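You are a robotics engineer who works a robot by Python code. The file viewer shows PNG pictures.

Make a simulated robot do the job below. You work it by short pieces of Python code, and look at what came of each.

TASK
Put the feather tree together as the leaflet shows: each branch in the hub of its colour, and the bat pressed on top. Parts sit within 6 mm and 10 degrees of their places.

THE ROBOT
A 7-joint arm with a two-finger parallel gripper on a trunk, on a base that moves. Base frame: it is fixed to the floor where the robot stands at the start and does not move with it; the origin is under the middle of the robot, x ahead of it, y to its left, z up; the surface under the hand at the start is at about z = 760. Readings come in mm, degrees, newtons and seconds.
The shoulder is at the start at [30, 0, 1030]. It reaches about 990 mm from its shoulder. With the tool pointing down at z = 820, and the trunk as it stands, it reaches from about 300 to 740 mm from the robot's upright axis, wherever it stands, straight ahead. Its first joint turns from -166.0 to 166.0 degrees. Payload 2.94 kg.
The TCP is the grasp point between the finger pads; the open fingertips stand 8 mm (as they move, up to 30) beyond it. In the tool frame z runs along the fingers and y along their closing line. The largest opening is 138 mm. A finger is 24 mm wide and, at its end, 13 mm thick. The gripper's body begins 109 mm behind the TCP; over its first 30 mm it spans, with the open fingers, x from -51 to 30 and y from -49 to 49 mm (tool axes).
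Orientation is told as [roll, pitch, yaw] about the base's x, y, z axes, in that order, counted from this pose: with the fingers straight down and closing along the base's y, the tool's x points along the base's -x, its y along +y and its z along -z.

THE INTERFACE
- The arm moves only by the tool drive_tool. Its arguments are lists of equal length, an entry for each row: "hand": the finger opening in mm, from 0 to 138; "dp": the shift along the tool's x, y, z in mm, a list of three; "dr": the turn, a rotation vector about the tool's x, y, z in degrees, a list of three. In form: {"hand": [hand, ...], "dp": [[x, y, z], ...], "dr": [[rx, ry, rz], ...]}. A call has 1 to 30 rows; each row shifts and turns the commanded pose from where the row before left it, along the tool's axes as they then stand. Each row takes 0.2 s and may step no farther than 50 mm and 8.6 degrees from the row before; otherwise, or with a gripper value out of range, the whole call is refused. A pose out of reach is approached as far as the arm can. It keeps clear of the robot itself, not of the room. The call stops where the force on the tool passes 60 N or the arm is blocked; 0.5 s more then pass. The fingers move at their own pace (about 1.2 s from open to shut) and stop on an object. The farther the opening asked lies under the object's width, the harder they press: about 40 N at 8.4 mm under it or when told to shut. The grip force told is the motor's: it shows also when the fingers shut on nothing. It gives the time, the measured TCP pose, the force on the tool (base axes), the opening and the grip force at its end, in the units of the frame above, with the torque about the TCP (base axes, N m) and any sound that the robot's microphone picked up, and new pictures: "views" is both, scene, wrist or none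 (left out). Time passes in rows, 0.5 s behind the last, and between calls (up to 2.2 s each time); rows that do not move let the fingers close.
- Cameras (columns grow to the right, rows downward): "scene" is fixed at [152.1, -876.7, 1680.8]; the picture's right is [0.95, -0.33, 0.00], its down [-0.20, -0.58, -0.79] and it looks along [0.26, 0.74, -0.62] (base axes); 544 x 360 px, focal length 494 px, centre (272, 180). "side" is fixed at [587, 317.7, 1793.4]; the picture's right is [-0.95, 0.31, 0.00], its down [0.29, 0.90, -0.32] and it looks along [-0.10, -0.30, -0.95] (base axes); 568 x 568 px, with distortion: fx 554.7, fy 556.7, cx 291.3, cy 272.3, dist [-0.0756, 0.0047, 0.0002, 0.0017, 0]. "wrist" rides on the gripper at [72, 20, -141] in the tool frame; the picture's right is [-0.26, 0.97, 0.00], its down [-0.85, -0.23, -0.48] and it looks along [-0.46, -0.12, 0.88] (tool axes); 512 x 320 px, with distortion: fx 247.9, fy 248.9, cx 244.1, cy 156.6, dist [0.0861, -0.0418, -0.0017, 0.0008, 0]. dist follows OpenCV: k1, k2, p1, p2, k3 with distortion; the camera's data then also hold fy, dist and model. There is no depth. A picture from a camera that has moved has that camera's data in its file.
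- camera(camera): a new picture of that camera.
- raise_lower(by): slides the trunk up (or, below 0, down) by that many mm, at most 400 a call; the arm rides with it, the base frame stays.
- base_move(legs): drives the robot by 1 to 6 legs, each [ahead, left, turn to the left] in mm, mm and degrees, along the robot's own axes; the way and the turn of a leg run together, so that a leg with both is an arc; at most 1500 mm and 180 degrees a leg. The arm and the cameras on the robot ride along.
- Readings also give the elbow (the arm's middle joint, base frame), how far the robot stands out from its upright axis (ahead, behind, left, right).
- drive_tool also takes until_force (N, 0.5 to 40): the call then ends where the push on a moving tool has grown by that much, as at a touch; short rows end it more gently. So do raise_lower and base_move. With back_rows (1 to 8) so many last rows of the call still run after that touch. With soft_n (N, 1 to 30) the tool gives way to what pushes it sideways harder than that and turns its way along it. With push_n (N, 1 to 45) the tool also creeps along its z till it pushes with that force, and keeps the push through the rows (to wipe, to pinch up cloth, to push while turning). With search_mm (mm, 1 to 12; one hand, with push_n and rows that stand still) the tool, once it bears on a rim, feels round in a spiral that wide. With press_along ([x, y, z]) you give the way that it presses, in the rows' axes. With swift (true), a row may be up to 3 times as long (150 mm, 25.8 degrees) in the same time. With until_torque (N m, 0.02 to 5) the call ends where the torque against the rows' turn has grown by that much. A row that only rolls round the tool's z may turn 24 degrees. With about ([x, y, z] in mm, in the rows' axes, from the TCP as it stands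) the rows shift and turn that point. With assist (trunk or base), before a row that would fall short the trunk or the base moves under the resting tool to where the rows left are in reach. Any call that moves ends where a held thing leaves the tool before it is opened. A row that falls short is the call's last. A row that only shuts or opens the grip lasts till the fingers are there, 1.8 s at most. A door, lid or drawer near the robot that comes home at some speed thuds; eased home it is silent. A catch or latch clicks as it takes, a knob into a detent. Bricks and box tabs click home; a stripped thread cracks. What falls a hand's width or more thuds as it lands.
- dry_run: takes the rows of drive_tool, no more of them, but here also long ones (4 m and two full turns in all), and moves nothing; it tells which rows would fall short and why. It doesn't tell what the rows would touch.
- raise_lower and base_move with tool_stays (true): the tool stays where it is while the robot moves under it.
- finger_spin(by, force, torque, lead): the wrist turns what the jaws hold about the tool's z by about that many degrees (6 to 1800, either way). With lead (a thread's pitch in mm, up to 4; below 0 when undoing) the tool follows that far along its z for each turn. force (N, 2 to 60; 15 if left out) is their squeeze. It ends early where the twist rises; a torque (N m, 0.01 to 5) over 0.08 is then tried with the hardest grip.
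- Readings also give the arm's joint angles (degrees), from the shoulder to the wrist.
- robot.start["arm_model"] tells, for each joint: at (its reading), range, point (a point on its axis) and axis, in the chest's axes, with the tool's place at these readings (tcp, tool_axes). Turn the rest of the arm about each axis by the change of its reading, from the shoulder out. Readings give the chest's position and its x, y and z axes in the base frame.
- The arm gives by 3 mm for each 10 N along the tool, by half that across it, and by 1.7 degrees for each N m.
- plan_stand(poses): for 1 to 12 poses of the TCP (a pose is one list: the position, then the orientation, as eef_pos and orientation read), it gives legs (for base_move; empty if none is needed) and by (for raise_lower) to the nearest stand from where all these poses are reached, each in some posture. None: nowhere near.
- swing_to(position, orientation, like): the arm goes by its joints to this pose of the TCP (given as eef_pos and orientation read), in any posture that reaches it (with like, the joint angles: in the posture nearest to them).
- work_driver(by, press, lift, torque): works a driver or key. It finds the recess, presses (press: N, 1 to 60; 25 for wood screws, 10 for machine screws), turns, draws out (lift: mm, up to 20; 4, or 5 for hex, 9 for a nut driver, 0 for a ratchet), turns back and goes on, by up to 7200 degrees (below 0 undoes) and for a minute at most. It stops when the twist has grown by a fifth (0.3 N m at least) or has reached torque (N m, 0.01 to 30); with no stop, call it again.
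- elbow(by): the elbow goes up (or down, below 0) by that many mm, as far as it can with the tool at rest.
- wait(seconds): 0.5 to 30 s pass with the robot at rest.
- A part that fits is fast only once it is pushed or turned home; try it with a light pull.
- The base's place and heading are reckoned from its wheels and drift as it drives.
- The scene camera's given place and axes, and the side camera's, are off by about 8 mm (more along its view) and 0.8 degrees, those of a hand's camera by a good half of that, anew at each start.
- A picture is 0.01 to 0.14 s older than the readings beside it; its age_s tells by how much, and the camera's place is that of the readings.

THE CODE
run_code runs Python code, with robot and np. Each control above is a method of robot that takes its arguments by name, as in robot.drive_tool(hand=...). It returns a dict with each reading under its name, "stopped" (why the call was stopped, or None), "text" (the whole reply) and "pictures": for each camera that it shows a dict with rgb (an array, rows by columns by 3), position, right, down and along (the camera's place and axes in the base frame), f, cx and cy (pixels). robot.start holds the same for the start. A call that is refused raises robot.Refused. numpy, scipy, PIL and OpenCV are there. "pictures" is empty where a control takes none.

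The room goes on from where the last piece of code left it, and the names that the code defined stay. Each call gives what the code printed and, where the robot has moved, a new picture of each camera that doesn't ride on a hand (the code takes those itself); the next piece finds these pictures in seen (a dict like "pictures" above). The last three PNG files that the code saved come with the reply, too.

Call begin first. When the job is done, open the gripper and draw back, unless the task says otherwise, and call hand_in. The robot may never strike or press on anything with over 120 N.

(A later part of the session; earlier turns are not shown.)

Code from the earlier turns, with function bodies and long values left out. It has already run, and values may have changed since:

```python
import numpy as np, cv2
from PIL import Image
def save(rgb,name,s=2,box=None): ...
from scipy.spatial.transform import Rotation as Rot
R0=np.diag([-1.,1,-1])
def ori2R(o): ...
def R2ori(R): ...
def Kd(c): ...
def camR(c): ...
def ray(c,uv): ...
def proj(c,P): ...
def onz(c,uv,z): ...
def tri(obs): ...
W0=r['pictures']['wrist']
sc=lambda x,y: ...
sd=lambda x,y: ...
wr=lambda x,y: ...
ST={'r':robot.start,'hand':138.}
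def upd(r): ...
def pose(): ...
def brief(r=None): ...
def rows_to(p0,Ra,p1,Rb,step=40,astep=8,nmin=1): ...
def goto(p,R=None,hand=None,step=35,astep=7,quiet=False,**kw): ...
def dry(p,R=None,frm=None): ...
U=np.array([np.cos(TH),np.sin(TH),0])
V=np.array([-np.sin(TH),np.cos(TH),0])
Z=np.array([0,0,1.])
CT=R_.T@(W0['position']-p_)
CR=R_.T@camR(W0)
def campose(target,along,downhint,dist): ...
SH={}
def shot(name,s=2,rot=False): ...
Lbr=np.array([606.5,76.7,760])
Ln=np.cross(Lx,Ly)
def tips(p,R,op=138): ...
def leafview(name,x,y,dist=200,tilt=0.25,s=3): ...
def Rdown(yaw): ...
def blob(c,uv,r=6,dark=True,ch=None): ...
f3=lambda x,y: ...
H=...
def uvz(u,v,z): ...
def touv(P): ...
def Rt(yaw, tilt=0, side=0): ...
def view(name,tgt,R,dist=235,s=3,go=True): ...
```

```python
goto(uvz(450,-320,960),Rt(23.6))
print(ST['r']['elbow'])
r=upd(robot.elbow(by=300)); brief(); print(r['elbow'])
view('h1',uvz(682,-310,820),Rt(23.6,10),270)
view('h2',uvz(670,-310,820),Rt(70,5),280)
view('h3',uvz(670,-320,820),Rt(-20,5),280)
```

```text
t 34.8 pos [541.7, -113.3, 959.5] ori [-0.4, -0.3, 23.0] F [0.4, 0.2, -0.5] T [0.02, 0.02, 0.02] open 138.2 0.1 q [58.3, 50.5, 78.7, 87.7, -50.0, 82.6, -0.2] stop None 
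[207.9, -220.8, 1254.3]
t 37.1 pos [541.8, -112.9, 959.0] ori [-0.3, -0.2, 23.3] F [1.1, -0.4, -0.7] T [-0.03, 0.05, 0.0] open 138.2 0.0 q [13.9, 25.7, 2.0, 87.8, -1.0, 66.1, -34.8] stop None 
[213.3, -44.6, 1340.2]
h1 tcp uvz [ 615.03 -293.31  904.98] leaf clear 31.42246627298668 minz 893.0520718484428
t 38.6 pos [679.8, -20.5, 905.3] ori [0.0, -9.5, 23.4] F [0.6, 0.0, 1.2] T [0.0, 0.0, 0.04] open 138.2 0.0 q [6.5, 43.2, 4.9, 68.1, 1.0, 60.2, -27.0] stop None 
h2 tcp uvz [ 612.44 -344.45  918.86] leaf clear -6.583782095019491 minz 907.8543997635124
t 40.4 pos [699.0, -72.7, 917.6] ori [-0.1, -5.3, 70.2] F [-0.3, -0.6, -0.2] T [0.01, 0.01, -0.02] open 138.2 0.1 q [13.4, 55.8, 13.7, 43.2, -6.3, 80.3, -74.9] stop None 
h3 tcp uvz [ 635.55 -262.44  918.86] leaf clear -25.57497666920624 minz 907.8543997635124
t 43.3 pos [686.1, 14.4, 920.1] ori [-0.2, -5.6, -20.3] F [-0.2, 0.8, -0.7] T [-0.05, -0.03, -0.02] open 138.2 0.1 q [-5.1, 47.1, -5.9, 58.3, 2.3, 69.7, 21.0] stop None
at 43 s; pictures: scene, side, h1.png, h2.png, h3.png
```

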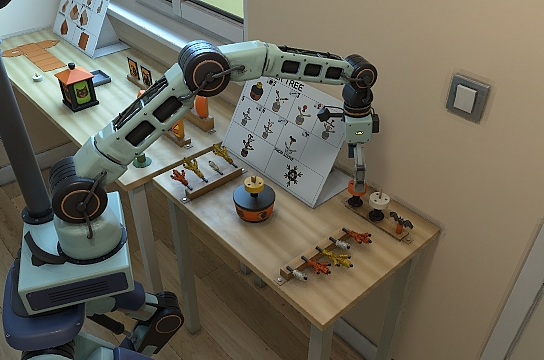

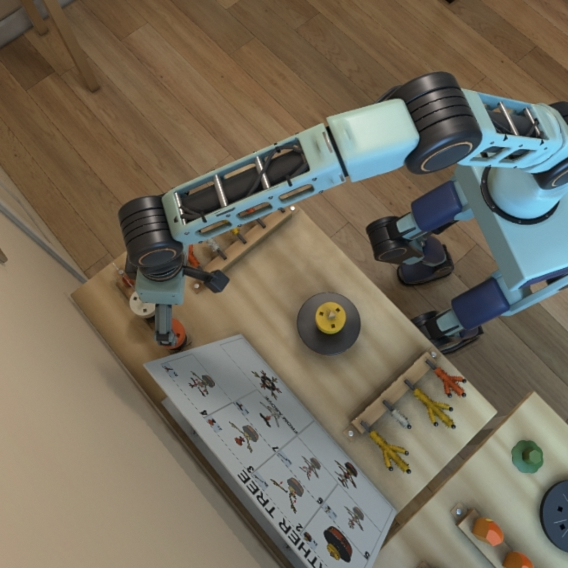

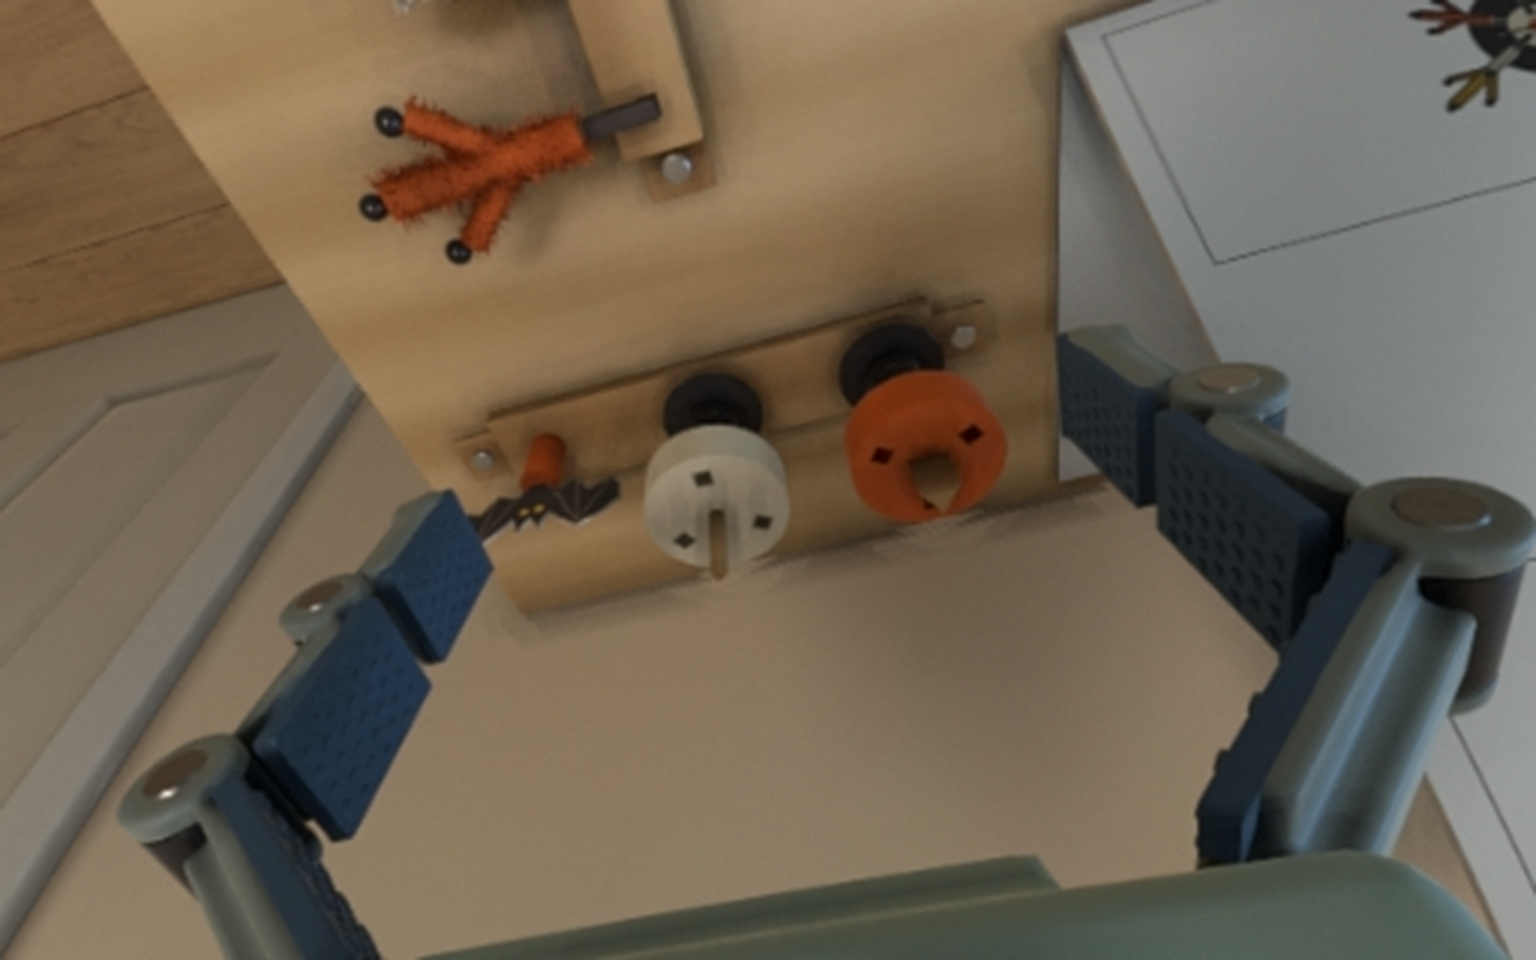

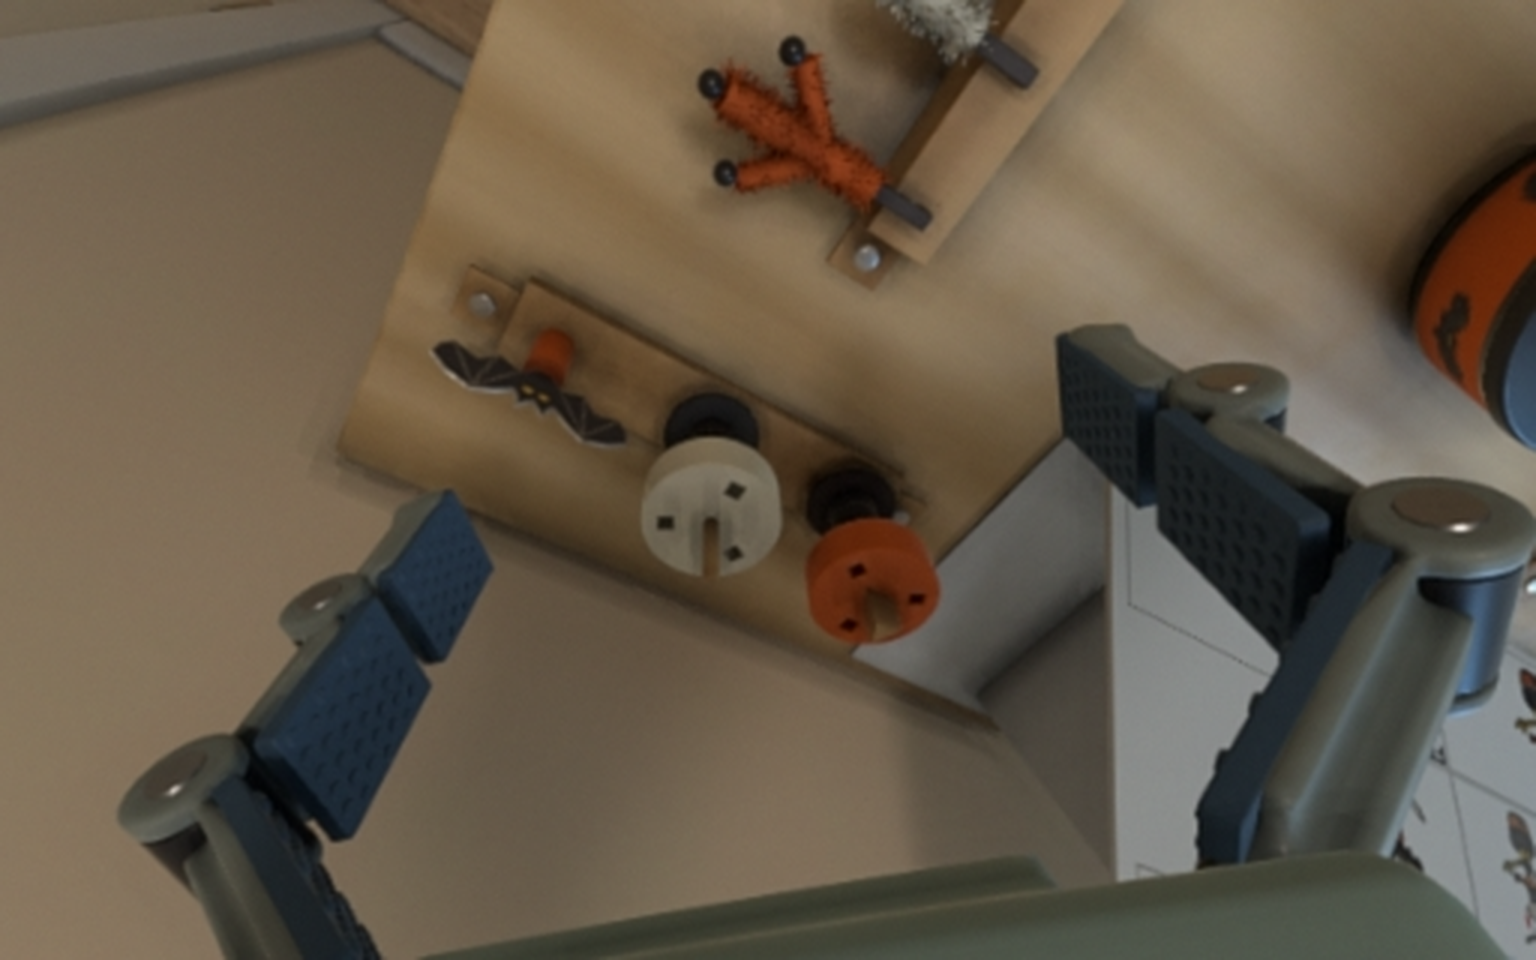

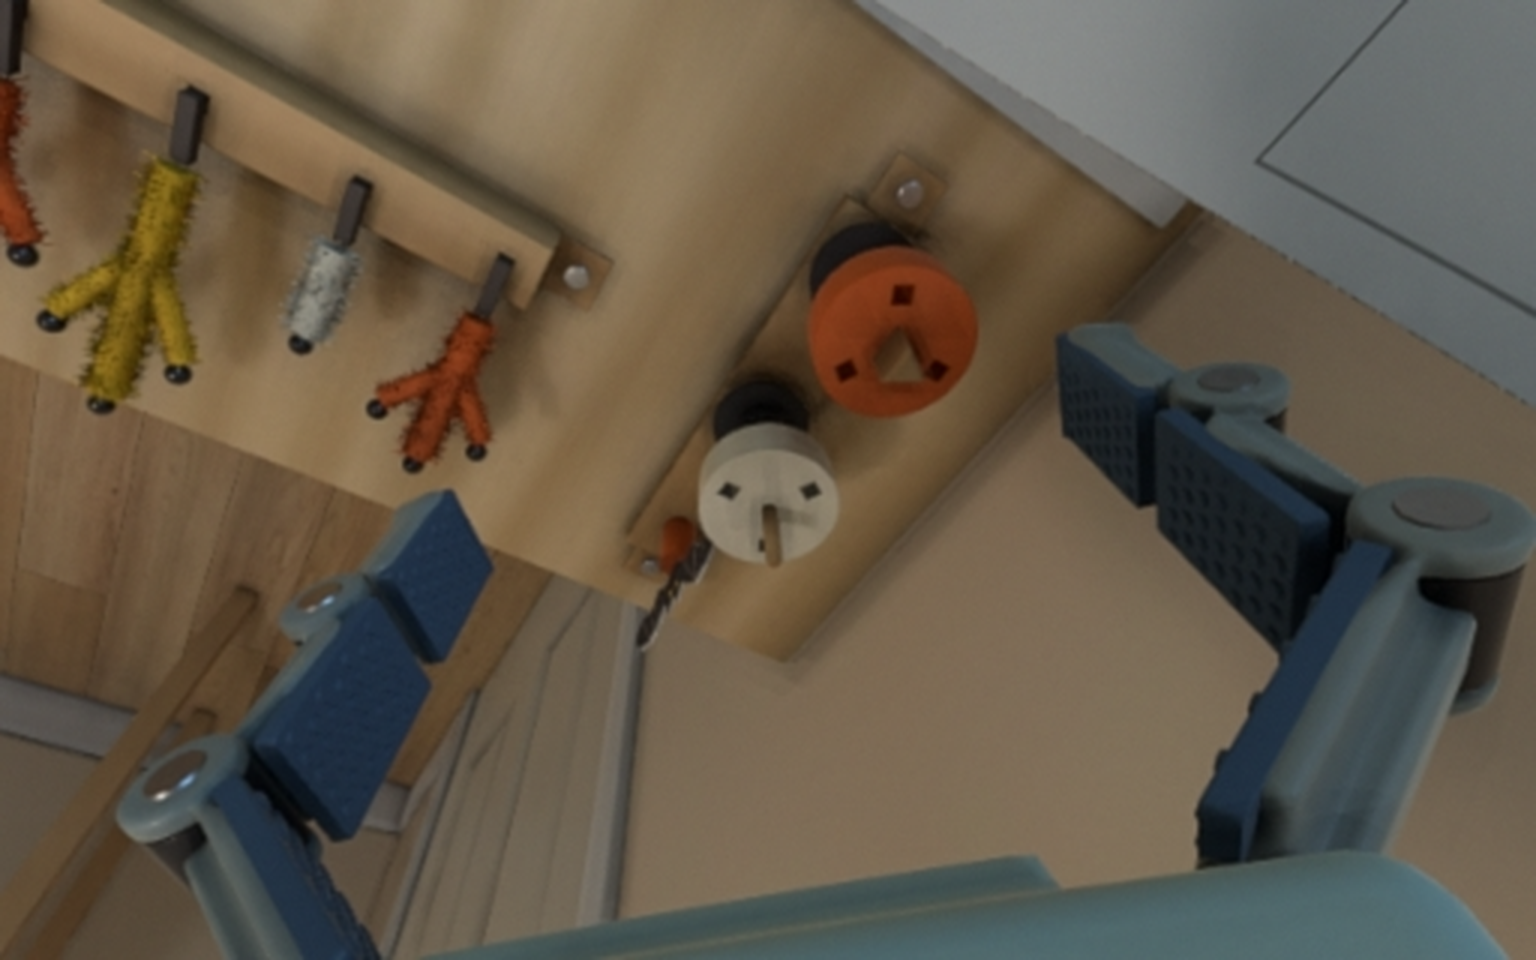

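```python
OB={
'a1':dict(LO_m=(991,577),LO_n=(1040,524),LO_f=(932,548),LY1_n=(896,601),LY1_f=(796,623),LW_m=(686,575),LY2_n=(619,661),sLn=(1001,304),LY1_m=(858,667),LY2_m=(591,721)),
'a2':dict(LO_n=(952,320),LO_m=(968,392),LO_f=(889,423),LY1_n=(913,482),LY1_m=(947,545),LY1_f=(862,560),LW_m=(755,591),LY2_n=(785,677),LY2_m=(817,717),LY2_f=(751,727),sLn=(733,172)),
'a3':dict(LO_n=(813,311),LO_m=(878,351),LO_f=(833,405),LY1_n=(894,435),LY1_m=(968,463),LY1_f=(903,504),LW_m=(840,555),LY2_n=(917,603),LY2_m=(971,620),LY2_f=(921,642),sLn=(582,273)),
'p0':dict(LY1_f=(1512,133),LW_m=(1383,264),LY2_n=(1469,348),LY2_f=(1452,440),sRn=(68,224),RW2_m=(156,657),YA=(720,421),YB=(787,480),YC=(698,501),OC=(494,901),OB=(546,889),OA=(537,923),WA=(374,912),WB=(425,935)),
'p1':dict(YA=(682,468),YB=(770,440),RO1_n=(523,864),RO1_f=(591,873),sRn=(451,703),sRf=(877,765),OB=(1132,819),OC=(1105,858),OA=(1170,847)),
'p2':dict(YA=(786,455),YC=(693,468),YB=(752,531),LO_f=(1183,682),LY1_f=(1094,761),LY1_n=(1169,726),LW_m=(994,744),sHl=(146,436)),
'b1':dict(RW1_m=(528,621),RO1_n=(606,630),RO1_m=(664,654),RO1_f=(697,609),RY_n=(737,644),RY_m=(796,682),RY_f=(829,623),RW2_m=(891,541),RO2_n=(980,549),RO2_m=(1037,577),RO2_f=(1086,528),sRf=(1048,316),WA=(1442,370)),
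'b2':dict(RW1_m=(464,398),RO1_n=(530,472),RO1_m=(550,530),RO1_f=(622,524),RY_n=(619,573),RY_m=(622,632),RY_f=(696,615),RW2_m=(795,595),RO2_n=(832,645),RO2_m=(836,684),RO2_f=(891,679),sRn=(512,163),WA=(1133,760),WB=(1195,766),WC=(1133,793),sHr=(919,728)),
'b3':dict(RW1_m=(711,160),RO1_n=(659,270),RO1_m=(596,322),RO1_f=(643,381),RY_n=(585,411),RY_m=(508,455),RY_f=(575,499),RW2_m=(644,553),RO2_n=(609,611),RO2_m=(565,642),RO2_f=(600,670),sRn=(913,72),sHr=(492,714),sHl=(862,737),WA=(692,845),WC=(653,869),WB=(711,870),OC=(807,857),OB=(862,860)),
'h1':dict(RO2_n=(389,121),RO2_m=(373,206),RO2_f=(459,251),sRf=(677,168),sHl=(963,336),sHr=(483,459),WA=(703,478),WB=(763,522),WC=(684,540),OC=(881,456),OB=(972,434)),
'h2':dict(RO2_n=(792,50),RO2_m=(712,84),RO2_f=(726,174),sRf=(867,258),sHr=(483,304),WA=(735,490),WC=(665,522),WB=(733,553),OC=(857,570),OB=(917,598),OA=(850,625)),
'h3':dict(RO1_f=(22,254),RY_n=(51,320),RY_m=(100,404),RY_f=(178,373),RW2_m=(300,344),RO2_n=(377,408),RO2_m=(413,464),RO2_f=(476,451),sRf=(576,276),sHl=(908,192),WA=(729,490),WB=(811,490),OB=(903,294),OC=(847,371),OA=(938,371)),
}
from scipy.optimize import least_squares
def BA(OB,src='cam',sp=0.3,sr=0.05,intr=False,verbose=True):
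    views=list(OB); names=sorted({k for v in OB.values() for k in v if sum(k in w for w in OB.values())>1})
    P0=np.array([tri([(SH[v],f3(*OB[v][n])) for v in views if n in OB[v]])[0] for n in names])
    K,d=Kd(W0)
    def unpack(x):
        return x[:6],x[6:10],x[10:10+6*len(views)].reshape(-1,6),x[10+6*len(views):].reshape(-1,3)
    def res(x,detail=False):
        m,kk,dv,P=unpack(x); out=[];det={}
        K2=K.copy(); K2[0,0]+=kk[0];K2[1,1]+=kk[1];K2[0,2]+=kk[2];K2[1,2]+=kk[3]
        for i,v in enumerate(views):
            c=SH[v]
            if src=='cam': Rc=camR(c);pc=np.array(c['position'])
            else: Rc=c['R']@CR;pc=c['tcp']+c['R']@CT
            pc=pc+Rc@m[:3]+dv[i,:3]; Rc=Rot.from_rotvec(np.radians(dv[i,3:])).as_matrix()@Rc@Rot.from_rotvec(np.radians(m[3:])).as_matrix()
            ns=[n for n in OB[v] if n in names]
            Q=(P[[names.index(n) for n in ns]]-pc)@Rc
            e=cv2.projectPoints(Q,np.zeros(3),np.zeros(3),K2,d)[0][:,0]-np.array([f3(*OB[v][n]) for n in ns])
            out.append(e.ravel()/0.25); det[v]=dict(zip(ns,e))
        if detail: return det
        out.append((dv[:,:3]/sp).ravel());out.append((dv[:,3:]/sr).ravel());out.append(kk/(3 if intr else 1e-3))
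        return np.concatenate(out)
    x0=np.concatenate([np.zeros(10+6*len(views)),P0.ravel()])
    s=least_squares(res,x0,loss='soft_l1',f_scale=2)
    m,kk,dv,P=unpack(s.x); det=res(s.x,True)
    e=np.array([x for v in det.values() for x in v.values()])
    cov=np.linalg.inv(s.jac.T@s.jac)
    print(src,'cost',s.cost,'rms px',np.sqrt((e**2).mean()),'mount',m,'sd',np.sqrt(np.diag(cov))[:6],'intr',kk,'dv rms',np.sqrt((dv**2).mean(0)))
    if verbose:
        for v in det:
            for n,x in det[v].items():
                if np.abs(x).max()>0.7: print('  ',v,n,x)
    return m,kk,dict(zip(views,dv)),dict(zip(names,P))
o1=BA(OB,'cam',0.05,0.01,verbose=False)
o2=BA(OB,'cam',1,0.15)
o3=BA(OB,'tcp',1,0.15,verbose=False)
o4=BA(OB,'cam',1,0.15,True,verbose=False)
```

```text
cam cost 300.90588584851014 rms px 0.3338480481350965 mount [-3.04 -5.78 -4.29 -0.55 -0.23  0.3 ] sd [0.19 0.45 0.6  0.04 0.04 0.02] intr [ 0. -0. -0. -0.] dv rms [0.1  0.09 0.09 0.03 0.02 0.01]
cam cost 79.76089326023842 rms px 0.18621734356633468 mount [-3.3  -3.34 -5.96 -0.32 -0.18  0.29] sd [0.55 2.16 3.32 0.1  0.11 0.12] intr [ 0. -0. -0. -0.] dv rms [0.48 0.54 0.56 0.06 0.08 0.04]
   a1 LY1_m [ 0.11 -0.79]
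   p0 OA [0.75 0.5 ]
tcp cost 80.97558553493427 rms px 0.18410719587893112 mount [-1.19 -3.8  -5.62 -0.37 -0.13  0.07] sd [0.55 2.18 3.34 0.1  0.11 0.12] intr [ 0. -0. -0. -0.] dv rms [0.48 0.69 0.64 0.06 0.08 0.08]
cam cost 78.45541131874961 rms px 0.18368863562822063 mount [-3.37 -3.1  -4.96 -0.17 -0.19  0.29] sd [0.63 2.81 4.09 0.19 0.12 0.12] intr [-1.   -1.3  -0.04 -0.5 ] dv rms [0.49 0.52 0.62 0.06 0.08 0.04]
at 43 s; pictures: none, as the robot has not moved
```

```python
goto(uvz(560,-280,990),Rt(0))
goto(uvz(470,-200,900),Rt(-20))
for op in [138,60,24,6]:
    ST['hand']=op
    upd(robot.drive_tool(hand=[op]*4,dp=[[0,0,0]]*4,dr=[[0,0,0]]*4)); upd(robot.wait(seconds=1)); brief()
    c=shot('f%d'%op,3); print(c['position'])
```

```text
t 44.5 pos [627.7, -32.3, 991.5] ori [0.6, 0.4, 0.3] F [0.3, 0.1, 0.7] T [-0.02, 0.02, 0.01] open 138.2 0.1 q [2.7, 37.9, -1.2, 62.4, 1.3, 80.0, -4.2] stop None 
t 46.0 pos [509.0, 3.6, 896.6] ori [0.0, -0.1, -20.0] F [-0.8, -0.1, -0.6] T [0.0, -0.03, -0.02] open 138.2 0.1 q [-4.4, 23.5, -4.9, 102.3, 2.3, 54.2, 18.6] stop None 
t 47.8 pos [508.9, 2.5, 898.1] ori [0.1, 0.0, -19.9] F [-0.1, -0.2, -0.1] T [0.0, 0.01, 0.03] open 138.2 0.0 q [-4.3, 23.6, -4.8, 102.1, 2.3, 54.4, 18.4] stop None 
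[ 446.6   45.  1039.4]
t 50.6 pos [508.9, 2.5, 898.1] ori [0.1, 0.0, -19.9] F [-0.4, 0.3, 0.5] T [0.02, 0.05, 0.0] open 60.5 0.0 q [-4.3, 23.6, -4.8, 102.1, 2.3, 54.4, 18.4] stop None 
[ 446.6   45.  1039.4]
t 53.0 pos [508.9, 2.5, 898.0] ori [0.1, 0.0, -19.9] F [-0.2, -0.4, -0.4] T [-0.04, 0.03, 0.01] open 24.5 0.1 q [-4.3, 23.6, -4.8, 102.1, 2.3, 54.4, 18.4] stop None 
[ 446.6   45.  1039.4]
t 55.2 pos [508.9, 2.5, 898.0] ori [0.1, 0.0, -19.9] F [0.3, 0.1, 0.2] T [0.03, 0.04, -0.01] open 6.9 0.1 q [-4.3, 23.6, -4.8, 102.1, 2.3, 54.4, 18.4] stop None 
[ 446.6   45.  1039.4]
at 55 s; pictures: scene, side, f60.png, f24.png, f6.png
```

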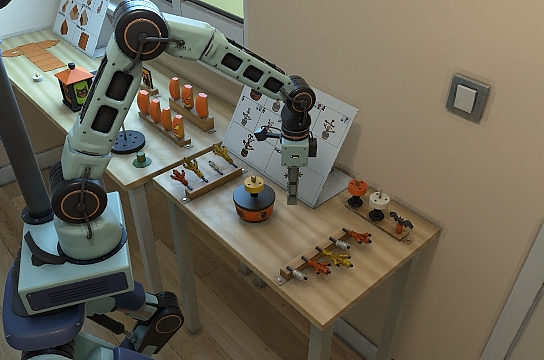

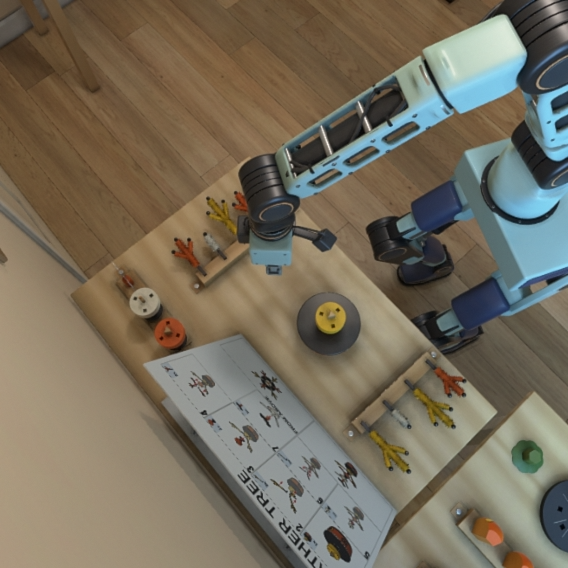

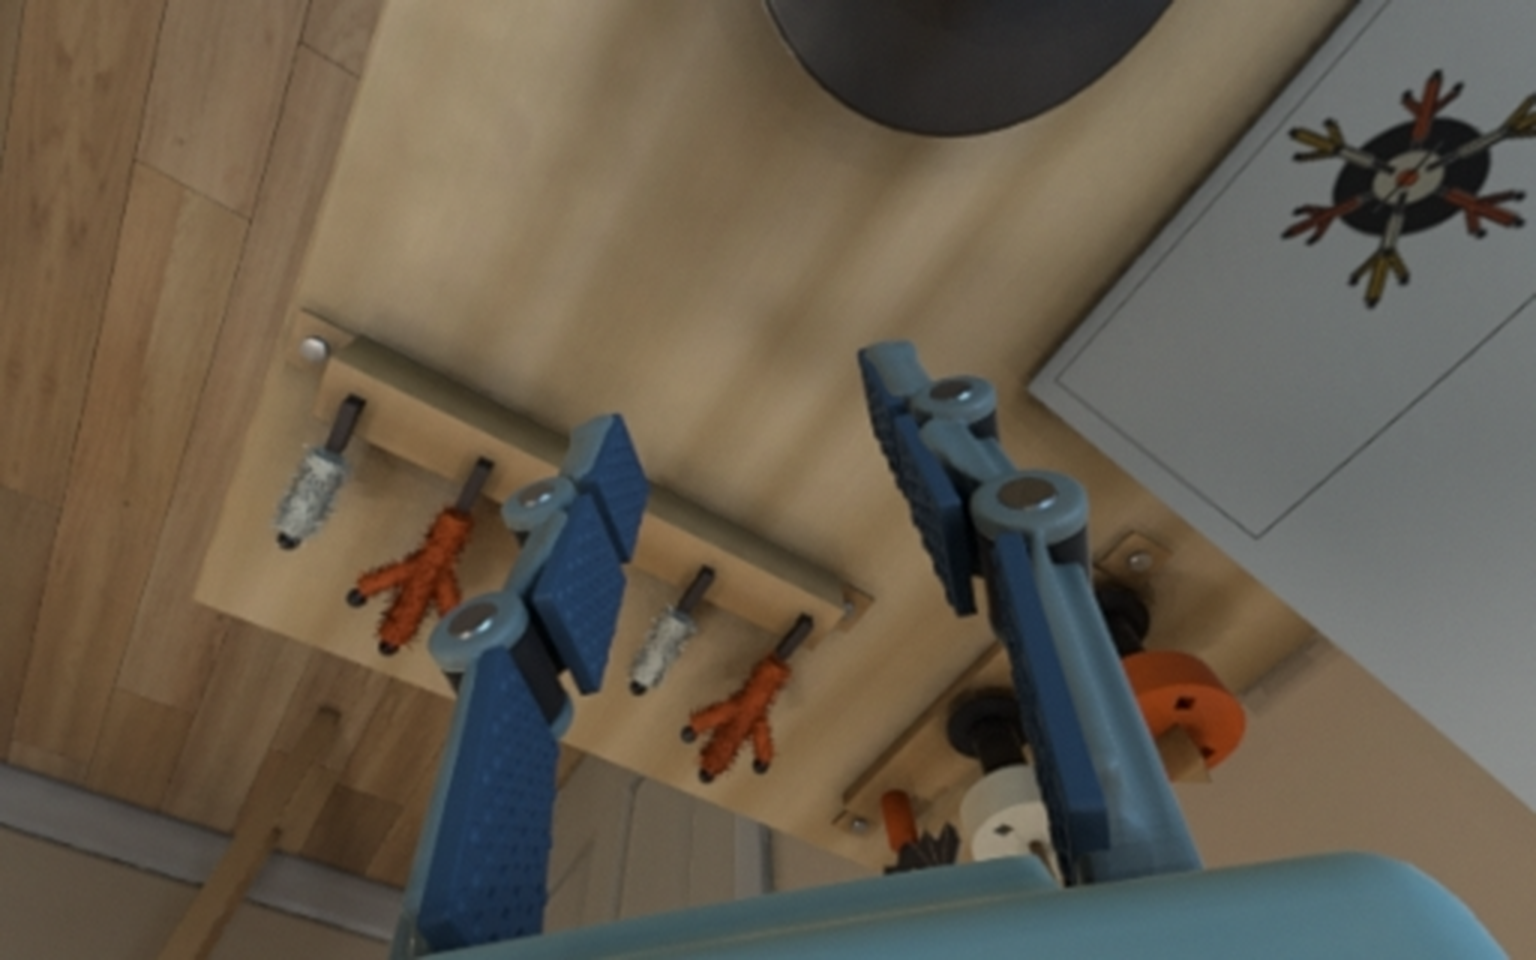

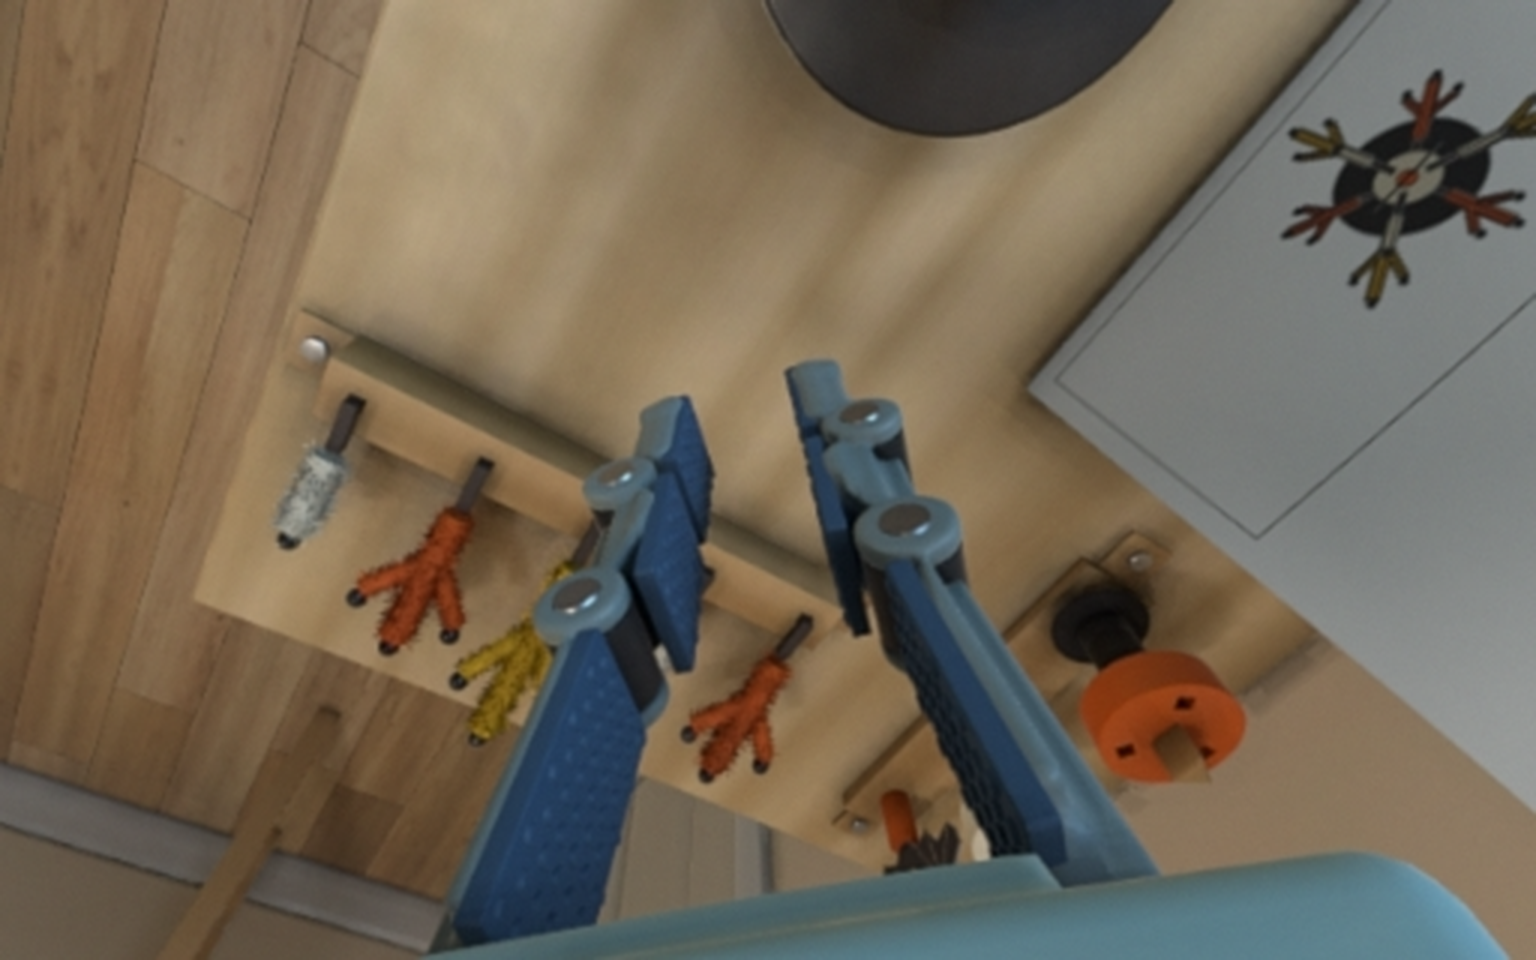

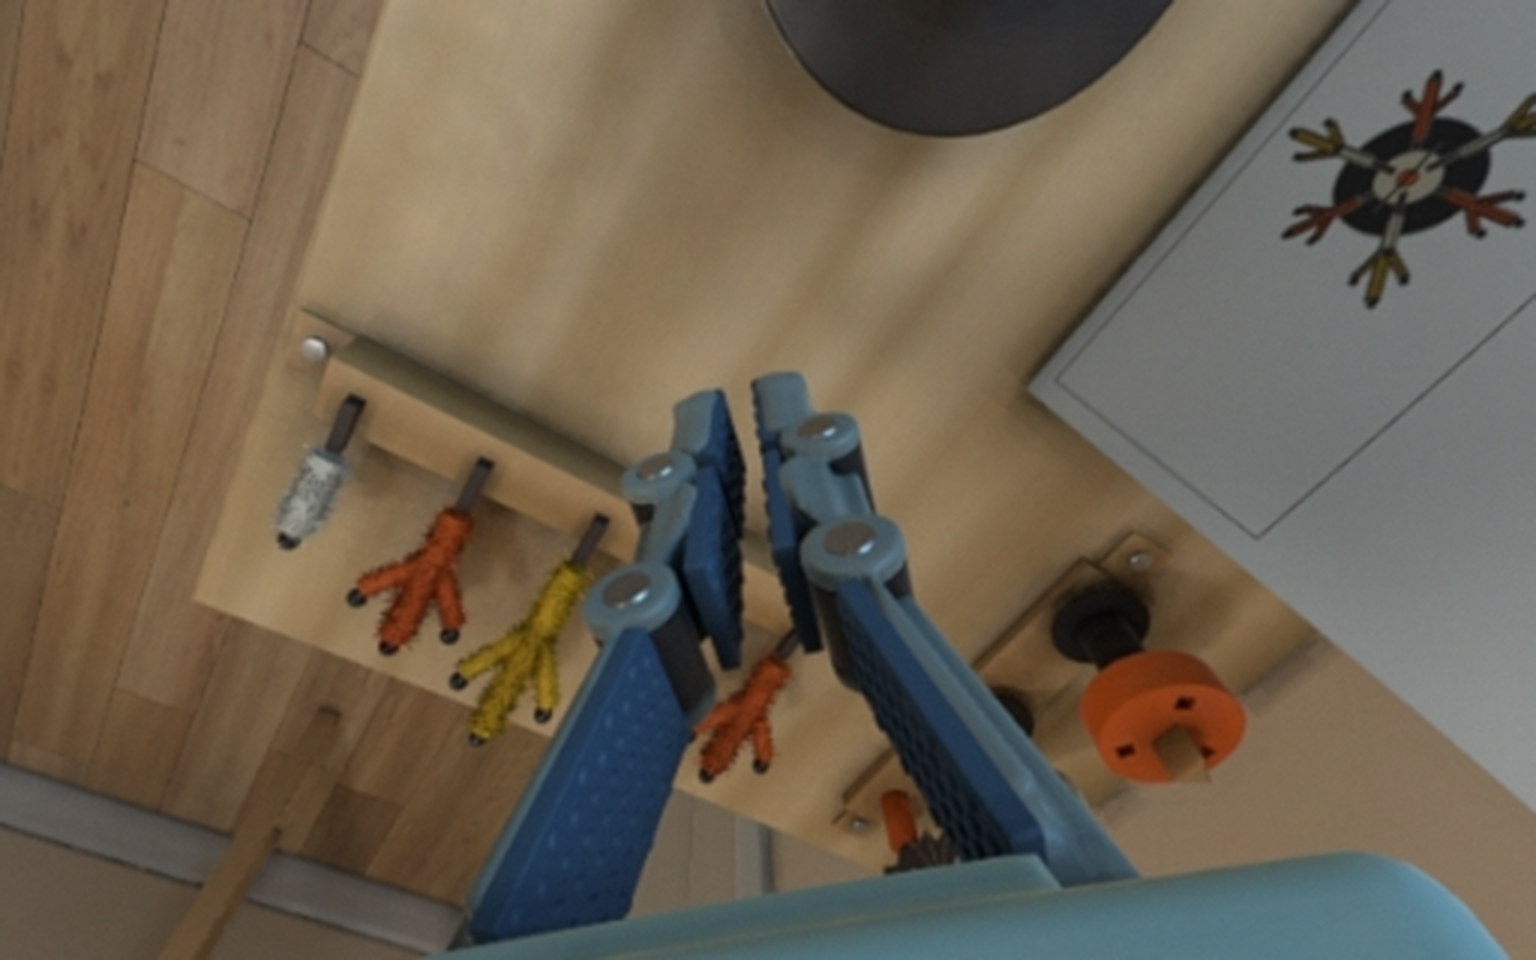

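```python
OB['f6']=dict(RW1_m=(288,540),RO1_n=(356,597),RO1_m=(388,647),RO1_f=(450,635),RY_n=(458,681),RY_m=(476,739),RY_f=(542,714),RO2_m=(708,775),RO2_f=(761,766),sRn=(314,349),sHl=(1139,560),sHr=(858,824),OB=(1185,703),OC=(1125,751))
FO={138.2:dict(sl=(320,598),sr=(1226,379),bl=(174,777),br=(1440,509),Lp=(451,491),Lm=(493,567),Rp=(1058,337),Rm=(1061,430)),
60.5:dict(sl=(535,499),sr=(951,392),bl=(470,621),br=(1027,493),Lp=(618,415),Lm=(650,485),Rp=(858,351)),
24.5:dict(sl=(615,476),sr=(859,413),bl=(577,597),br=(903,519),Lp=(686,396),Lm=(714,472),Rp=(786,371)),
6.9:dict(sl=(655,470),sr=(818,430),bl=(625,594),br=(848,542),Lp=(722,390),Lm=(745,465),Rp=(752,381))}
# mean reported mount
CTm=np.mean([c['R'].T@(c['position']-c['tcp']) for k,c in SH.items() if k not in('f138','f60','f24')],0)
CRm=Rot.from_matrix([c['R'].T@camR(c) for k,c in SH.items()]).mean().as_matrix()
dd=np.array([c['R'].T@(c['position']-c['tcp']) for k,c in SH.items()]); print('CTm',CTm,dd.std(0))
print(np.std([np.degrees(Rot.from_matrix(c['R'].T@camR(c)@CRm.T).as_rotvec()) for c in SH.values()],0))
def toolpose_avg(c):
    R2=camR(c)@CRm.T; p2=np.array(c['position'])-R2@CTm
    return (c['tcp']+p2)/2, Rot.from_matrix([c['R'],R2]).mean().as_matrix()
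KW,DW=Kd(W0)
def pj(Q): return cv2.projectPoints(np.atleast_2d(Q).astype(float),np.zeros(3),np.zeros(3),KW,DW)[0][:,0]
def BA2(OB,sp=0.6,sr=0.1):
    views=list(OB); names=sorted({k for v in OB.values() for k in v if sum(k in w for w in OB.values())>1})
    P0=np.array([tri([(SH[v],f3(*OB[v][n])) for v in views if n in OB[v]])[0] for n in names])
    TP={v:toolpose_avg(SH[v]) for v in views}; ops=list(FO)
    nf=11
    def unpack(x): return x[:6],x[6:6+nf],x[6+nf:6+nf+6*len(views)].reshape(-1,6),x[6+nf+6*len(views):].reshape(-1,3)
    def res(x,detail=False):
        m,f,dv,P=unpack(x); out=[];det={}
        ct=CTm+m[:3]; cr=Rot.from_rotvec(np.radians(m[3:])).as_matrix()@CRm
        for i,v in enumerate(views):
            p,R=TP[v]; p=p+dv[i,:3]; R=Rot.from_rotvec(np.radians(dv[i,3:])).as_matrix()@R
            ns=[n for n in OB[v] if n in names]
            e=pj((P[[names.index(n) for n in ns]]-(p+R@ct))@(R@cr))-np.array([f3(*OB[v][n]) for n in ns])
            out.append(e.ravel()/0.25); det[v]=dict(zip(ns,e))
        zs=[8,f[0],f[1],f[2]]
        for op,z in zip(ops,zs):
            M={'sl':[f[3],-op/2-f[4],z-f[5]],'sr':[f[3],op/2+f[4],z-f[5]],'bl':[f[6],-op/2-f[7],z-f[8]],'br':[f[6],op/2+f[7],z-f[8]],
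               'Lp':[f[9],-op/2-f[10],z],'Lm':[-f[9],-op/2-f[10],z],'Rp':[f[9],op/2+f[10],z],'Rm':[-f[9],op/2+f[10],z]}
            ns=list(FO[op]); e=pj((np.array([M[n] for n in ns])-ct)@cr)-np.array([f3(*FO[op][n]) for n in ns])
            out.append(e.ravel()/0.5); det[op]=dict(zip(ns,e))
        if detail: return det
        out.append((dv[:,:3]/sp).ravel());out.append((dv[:,3:]/sr).ravel())
        return np.concatenate(out)
    x0=np.concatenate([np.zeros(6),[27,30,30,13,10,25,14,15,55,12,0],np.zeros(6*len(views)),P0.ravel()])
    s=least_squares(res,x0,loss='soft_l1',f_scale=2)
    m,f,dv,P=unpack(s.x); det=res(s.x,True); cov=np.linalg.inv(s.jac.T@s.jac)
    print('cost',s.cost,'mount',m,'sd',np.sqrt(np.diag(cov))[:6],'\nfing',f,'dv rms',np.sqrt((dv**2).mean(0)))
    for v in det:
        for n,x in det[v].items():
            if np.abs(x).max()>0.7: print('  ',v,n,x)
    ct=CTm+m[:3]; cr=Rot.from_rotvec(np.radians(m[3:])).as_matrix()@CRm
    TPo={v:(TP[v][0]+dv[i,:3],Rot.from_rotvec(np.radians(dv[i,3:])).as_matrix()@TP[v][1]) for i,v in enumerate(views)}
    return ct,cr,TPo,dict(zip(names,P))
ct,cr,TPo,PW=BA2(OB)
print(ct,cr)
for n,P in PW.items(): print(n,P,touv(P))
print('err of tcp reading',np.std([SH[v]['tcp']-TPo[v][0] for v in TPo],0),'cam',np.std([SH[v]['position']-TPo[v][1]@CTm-TPo[v][0] for v in TPo],0))
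```

```text
CTm [  72.88   19.   -141.64] [0.84 1.   0.76]
[0.09 0.06 0.09]
cost 113.70906473014699 mount [ 6.71 -0.54 -3.2   0.11 -0.39  0.41] sd [0.32 0.2  0.43 0.05 0.07 0.06] 
fing [28.6  29.04 26.83 12.48 13.84 36.62 12.86 14.63 77.08 11.24  0.51] dv rms [0.42 0.61 0.37 0.04 0.06 0.06]
   a1 LY1_m [ 0.11 -0.84]
   p0 OA [0.79 0.52]
   p1 sRn [-0.2   0.76]
   60.5 sl [ 0.21 -1.02]
   60.5 Lm [-0.5   0.93]
   6.9 Lm [-0.14  0.8 ]
[  79.6    18.46 -144.84] [[-0.27 -0.84 -0.46]
 [ 0.96 -0.24 -0.13]
 [ 0.   -0.48  0.88]]
LO_f [281.76 305.73 804.47] [380.59 167.36 804.47]
LO_m [257.86 313.27 806.38] [361.71 183.83 806.38]
LO_n [246.95 290.51 804.5 ] [342.6  167.35 804.5 ]
LW_m [368.96 333.22 799.76] [471.51 157.63 799.76]
LY1_f [325.08 343.5  808.5 ] [435.41 184.62 808.5 ]
LY1_m [298.72 357.33 811.66] [416.8  207.85 811.66]
LY1_n [290.19 328.21 808.29] [397.31 184.59 808.29]
LY2_f [425.76 387.08 808.36] [545.12 184.26 808.36]
LY2_m [399.36 400.52 811.7 ] [526.3  207.14 811.7 ]
LY2_n [391.19 372.07 808.24] [507.43 184.34 808.24]
OA [736.39  56.88 837.58] [ 697.57 -242.68  837.58]
OB [707.11  60.19 837.47] [ 672.07 -227.94  837.47]
OC [719.08  33.29 837.3 ] [ 672.27 -257.38  837.3 ]
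RO1_f [ 541.94 -166.92  804.91] [ 429.79 -369.93  804.91]
RO1_m [ 531.02 -189.77  806.77] [ 410.63 -386.49  806.77]
RO1_n [ 506.88 -182.    805.16] [ 391.63 -369.71  805.16]
RO2_f [ 679.35 -107.52  805.02] [ 579.49 -370.5   805.02]
RO2_m [ 668.29 -130.1   806.8 ] [ 560.31 -386.77  806.8 ]
RO2_n [ 644.59 -122.94  804.4 ] [ 541.47 -370.72  804.4 ]
RW1_m [ 474.72 -185.3   800.91] [ 360.83 -359.85  800.91]
RW2_m [ 611.97 -126.14  800.86] [ 510.29 -360.6   800.86]
RY_f [ 594.75 -163.46  808.49] [ 479.56 -387.9   808.49]
RY_m [ 586.23 -191.97  812.55] [ 460.34 -410.61  812.55]
RY_n [ 559.72 -178.18  808.96] [ 441.57 -387.36  808.96]
WA [734.64 -25.29 837.53] [ 663.07 -317.29  837.53]
WB [752.78  -1.64 836.99] [ 689.16 -302.87  836.99]
WC [764.1  -28.82 837.28] [ 688.66 -332.31  837.28]
YA [428.61 110.1  863.73] [436.84 -70.7  863.73]
YB [445.73 134.06 864.28] [462.12 -55.6  864.28]
YC [458.03 107.08 862.97] [462.59 -85.25 862.97]
sHl [707.69  79.36 763.57] [ 680.27 -210.6   763.57]
sHr [ 793.08 -116.64  762.62] [ 680.06 -424.39  762.62]
sLn [268.47 225.59 763.64] [336.33  99.24 763.64]
sRf [657.23 -42.52 764.49] [ 585.24 -302.08  764.49]
sRn [ 428.85 -141.62  763.79] [ 336.28 -301.46  763.79]
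err of tcp reading [0.53 0.84 0.6 ] cam [0.81 0.56 0.53]
at 55 s; pictures: none, as the robot has not moved
```

```python
def mkcam(c,p,R):
    d=dict(c); Rc=R@cr; d['position']=p+R@ct; d['right'],d['down'],d['along']=Rc.T; d['tp']=p; d['tR']=R; return d
CC={v:mkcam(SH[v],*TPo[v]) for v in TPo}
def T3(**o):
    P,e=tri([(CC[v],f3(*uv)) for v,uv in o.items()]); return touv(P),e
print('L rack near corner inner',T3(a1=(980,295),a2=(679,221),a3=(558,353)))
print('L rack near corner outer',T3(a2=(760,245),a3=(636,334)))
print('R rack near inner',T3(b1=(440,457),b2=(563,180),b3=(956,143)))
print('R rack far inner',T3(b1=(1032,310),h1=(702,140),h2=(922,264),h3=(556,248)))
print('R rack far outer',T3(h1=(624,160),h2=(868,231),h3=(528,310)))
def crop(v,ctr,w=40,h=30,s=12,c=None):
    c=c or CC[v]; uv=proj(c,ctr)[0]; x0,y0=int(uv[0]-w/2),int(uv[1]-h/2)
    im=Image.fromarray(c['rgb']).crop((x0,y0,x0+w,y0+h)).resize((w*s,h*s),Image.BICUBIC)
    return np.array(im),(x0,y0,s)
def mosaic(ims,name,nc=3):
    while len(ims)%nc: ims.append(np.zeros_like(ims[0]))
    Image.fromarray(np.vstack([np.hstack(ims[i:i+nc]) for i in range(0,len(ims),nc)])).save(name)
ims=[];info=[]
for v,P in [('a1',uvz(361.7,108,790)),('a2',uvz(361.7,108,790)),('a3',uvz(361.7,108,790)),('b2',uvz(360.8,-311,790)),('b3',uvz(360.8,-311,790)),('h1',uvz(560.3,-311,790))]:
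    im,i=crop(v,P,40,36); ims.append(np.clip(255*(im/255.)**0.6,0,255).astype(np.uint8)); info.append(i)
mosaic(ims,'m.png'); print(info)
```

```text
L rack near corner inner (array([348.35,  86.43, 784.6 ]), [[-0.3, 0.2], [0.3, -0.3], [-0.3, 0.1]])
L rack near corner outer (array([348.57, 111.84, 783.6 ]), [[0.4, 1.2], [-0.9, -0.7]])
R rack near inner (array([ 349.25, -288.69,  782.55]), [[-0.6, 0.1], [0.6, -0.1], [-0.7, 0.1]])
R rack far inner (array([ 574.11, -289.7 ,  783.49]), [[0.2, -1.0], [0.0, -0.6], [-0.3, 0.3], [-0.7, 0.7]])
R rack far outer (array([ 573.77, -314.95,  785.14]), [[0.6, 0.8], [-0.2, -0.3], [-0.6, -0.4]])
[(296, 105, 12), (224, 79, 12), (191, 107, 12), (164, 72, 12), (271, 41, 12), (186, 20, 12)]
at 55 s; pictures: m.png
```

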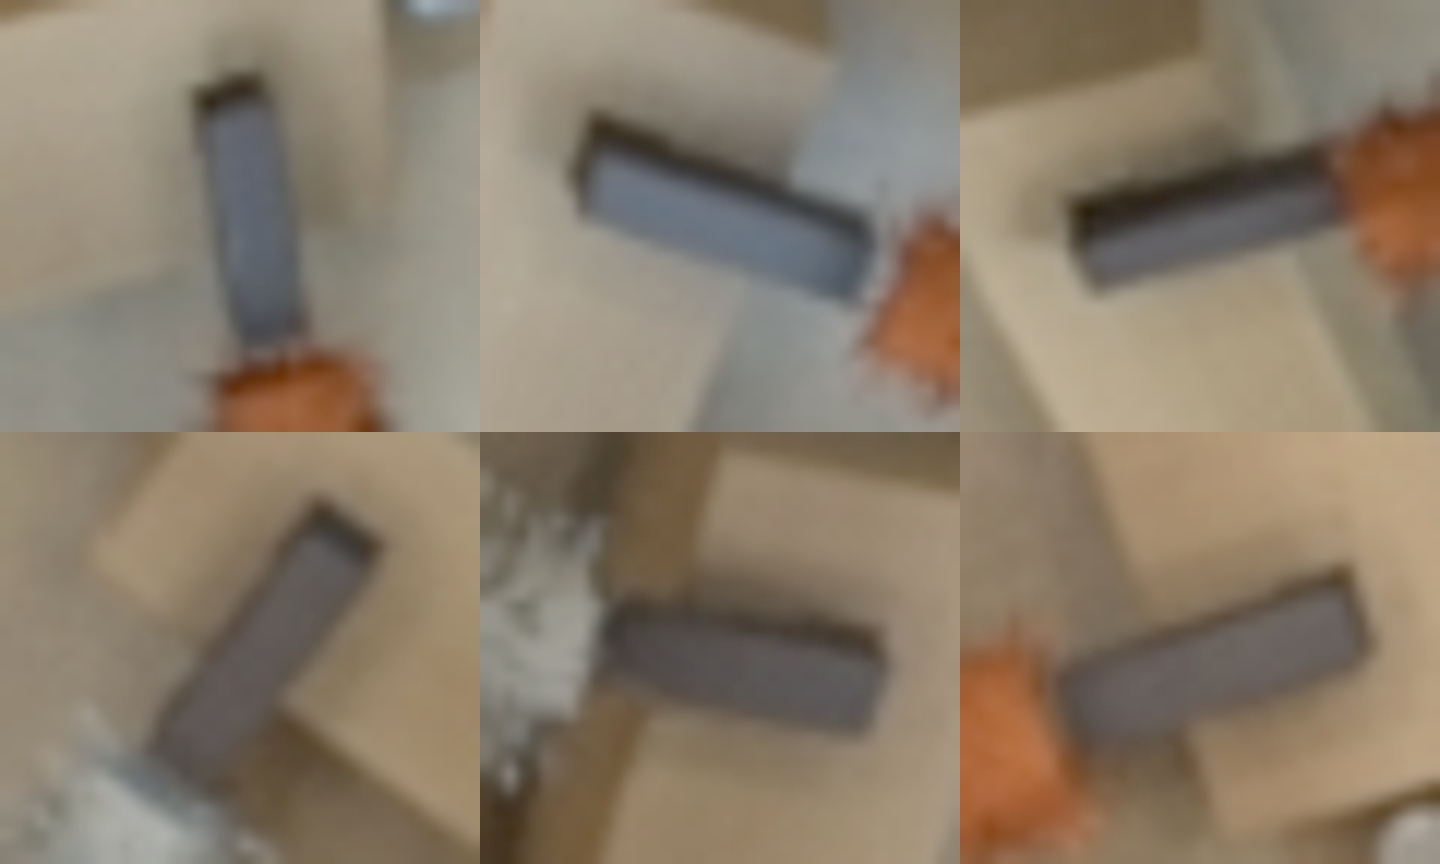

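```python
from scipy.ndimage import map_coordinates, gaussian_filter
def samp(g,uv): return map_coordinates(g,[uv[...,1],uv[...,0]],order=1,mode='nearest')
def find_ball(c,P,rad=3.3,win=5):
    g=np.asarray(c['rgb']).astype(float).max(2)
    uv=proj(c,P)[0]
    if not(8<uv[0]<504 and 8<uv[1]<280): return None
    o=np.array(c['position']); a=(P-o)/np.linalg.norm(P-o); e1=np.cross(a,[0.3,0.2,1]);e1/=np.linalg.norm(e1);e2=np.cross(a,e1)
    th=np.linspace(0,2*np.pi,24,endpoint=False)
    ring=proj(c,P+rad*(np.outer(np.cos(th),e1)+np.outer(np.sin(th),e2)))-uv
    n=ring/np.linalg.norm(ring,axis=1,keepdims=True)
    lg=np.log(g+15)
    def score(C): 
        d=samp(lg,C[...,None,:]+ring+n*0.9)-samp(lg,C[...,None,:]+ring-n*0.9)
        return np.clip(d,-0.3,0.6).mean(-1)
    gx=np.arange(-win,win+.01,0.5); C=uv+np.stack(np.meshgrid(gx,gx),-1); s=score(C); b=C.reshape(-1,2)[s.argmax()]
    gx=np.arange(-.6,.61,0.05); C=b+np.stack(np.meshgrid(gx,gx),-1); s=score(C); 
    w=np.clip(s-(s.max()-0.01),0,None); b=(C*w[...,None]).sum((0,1))/w.sum()
    return b,s.max()
E=[]
for v in OB:
    for n in OB[v]:
        if n[0] in 'LR':
            o=find_ball(CC[v],PW[n])
            if o: E.append(list(o[0]-f3(*OB[v][n]))+[o[1]])
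E=np.array(E); print(E.mean(0),E.std(0),np.percentile(E[:,2],[5,25,50,75]),np.abs(E[:,:2]).max())
E=[]
for v in OB:
    for n in OB[v]:
        if n[0] in 'YOW':
            E.append(blob(CC[v],proj(CC[v],PW[n])[0],6,ch=0)-f3(*OB[v][n]))
E=np.array(E); print(np.median(E,0),np.median(np.abs(E),0))
```

```text
[-0.08  0.16  0.55] [0.62 0.48 0.07] [0.43 0.52 0.56 0.59] 3.953035662965192
Traceback (most recent call last):
  File "code16", line 31, in <module>
    E.append(blob(CC[v],proj(CC[v],PW[n])[0],6,ch=0)-f3(*OB[v][n]))
             ~~~~^^^^^^^^^^^^^^^^^^^^^^^^^^^^^^^^^^^
  File "code8", line 10, in blob
    w=g[ys,xs]; d=np.hypot(xs-u,ys-v)
      ~^^^^^^^
IndexError: index 320 is out of bounds for axis 0 with size 320
at 55 s; pictures: none, as the robot has not moved
```

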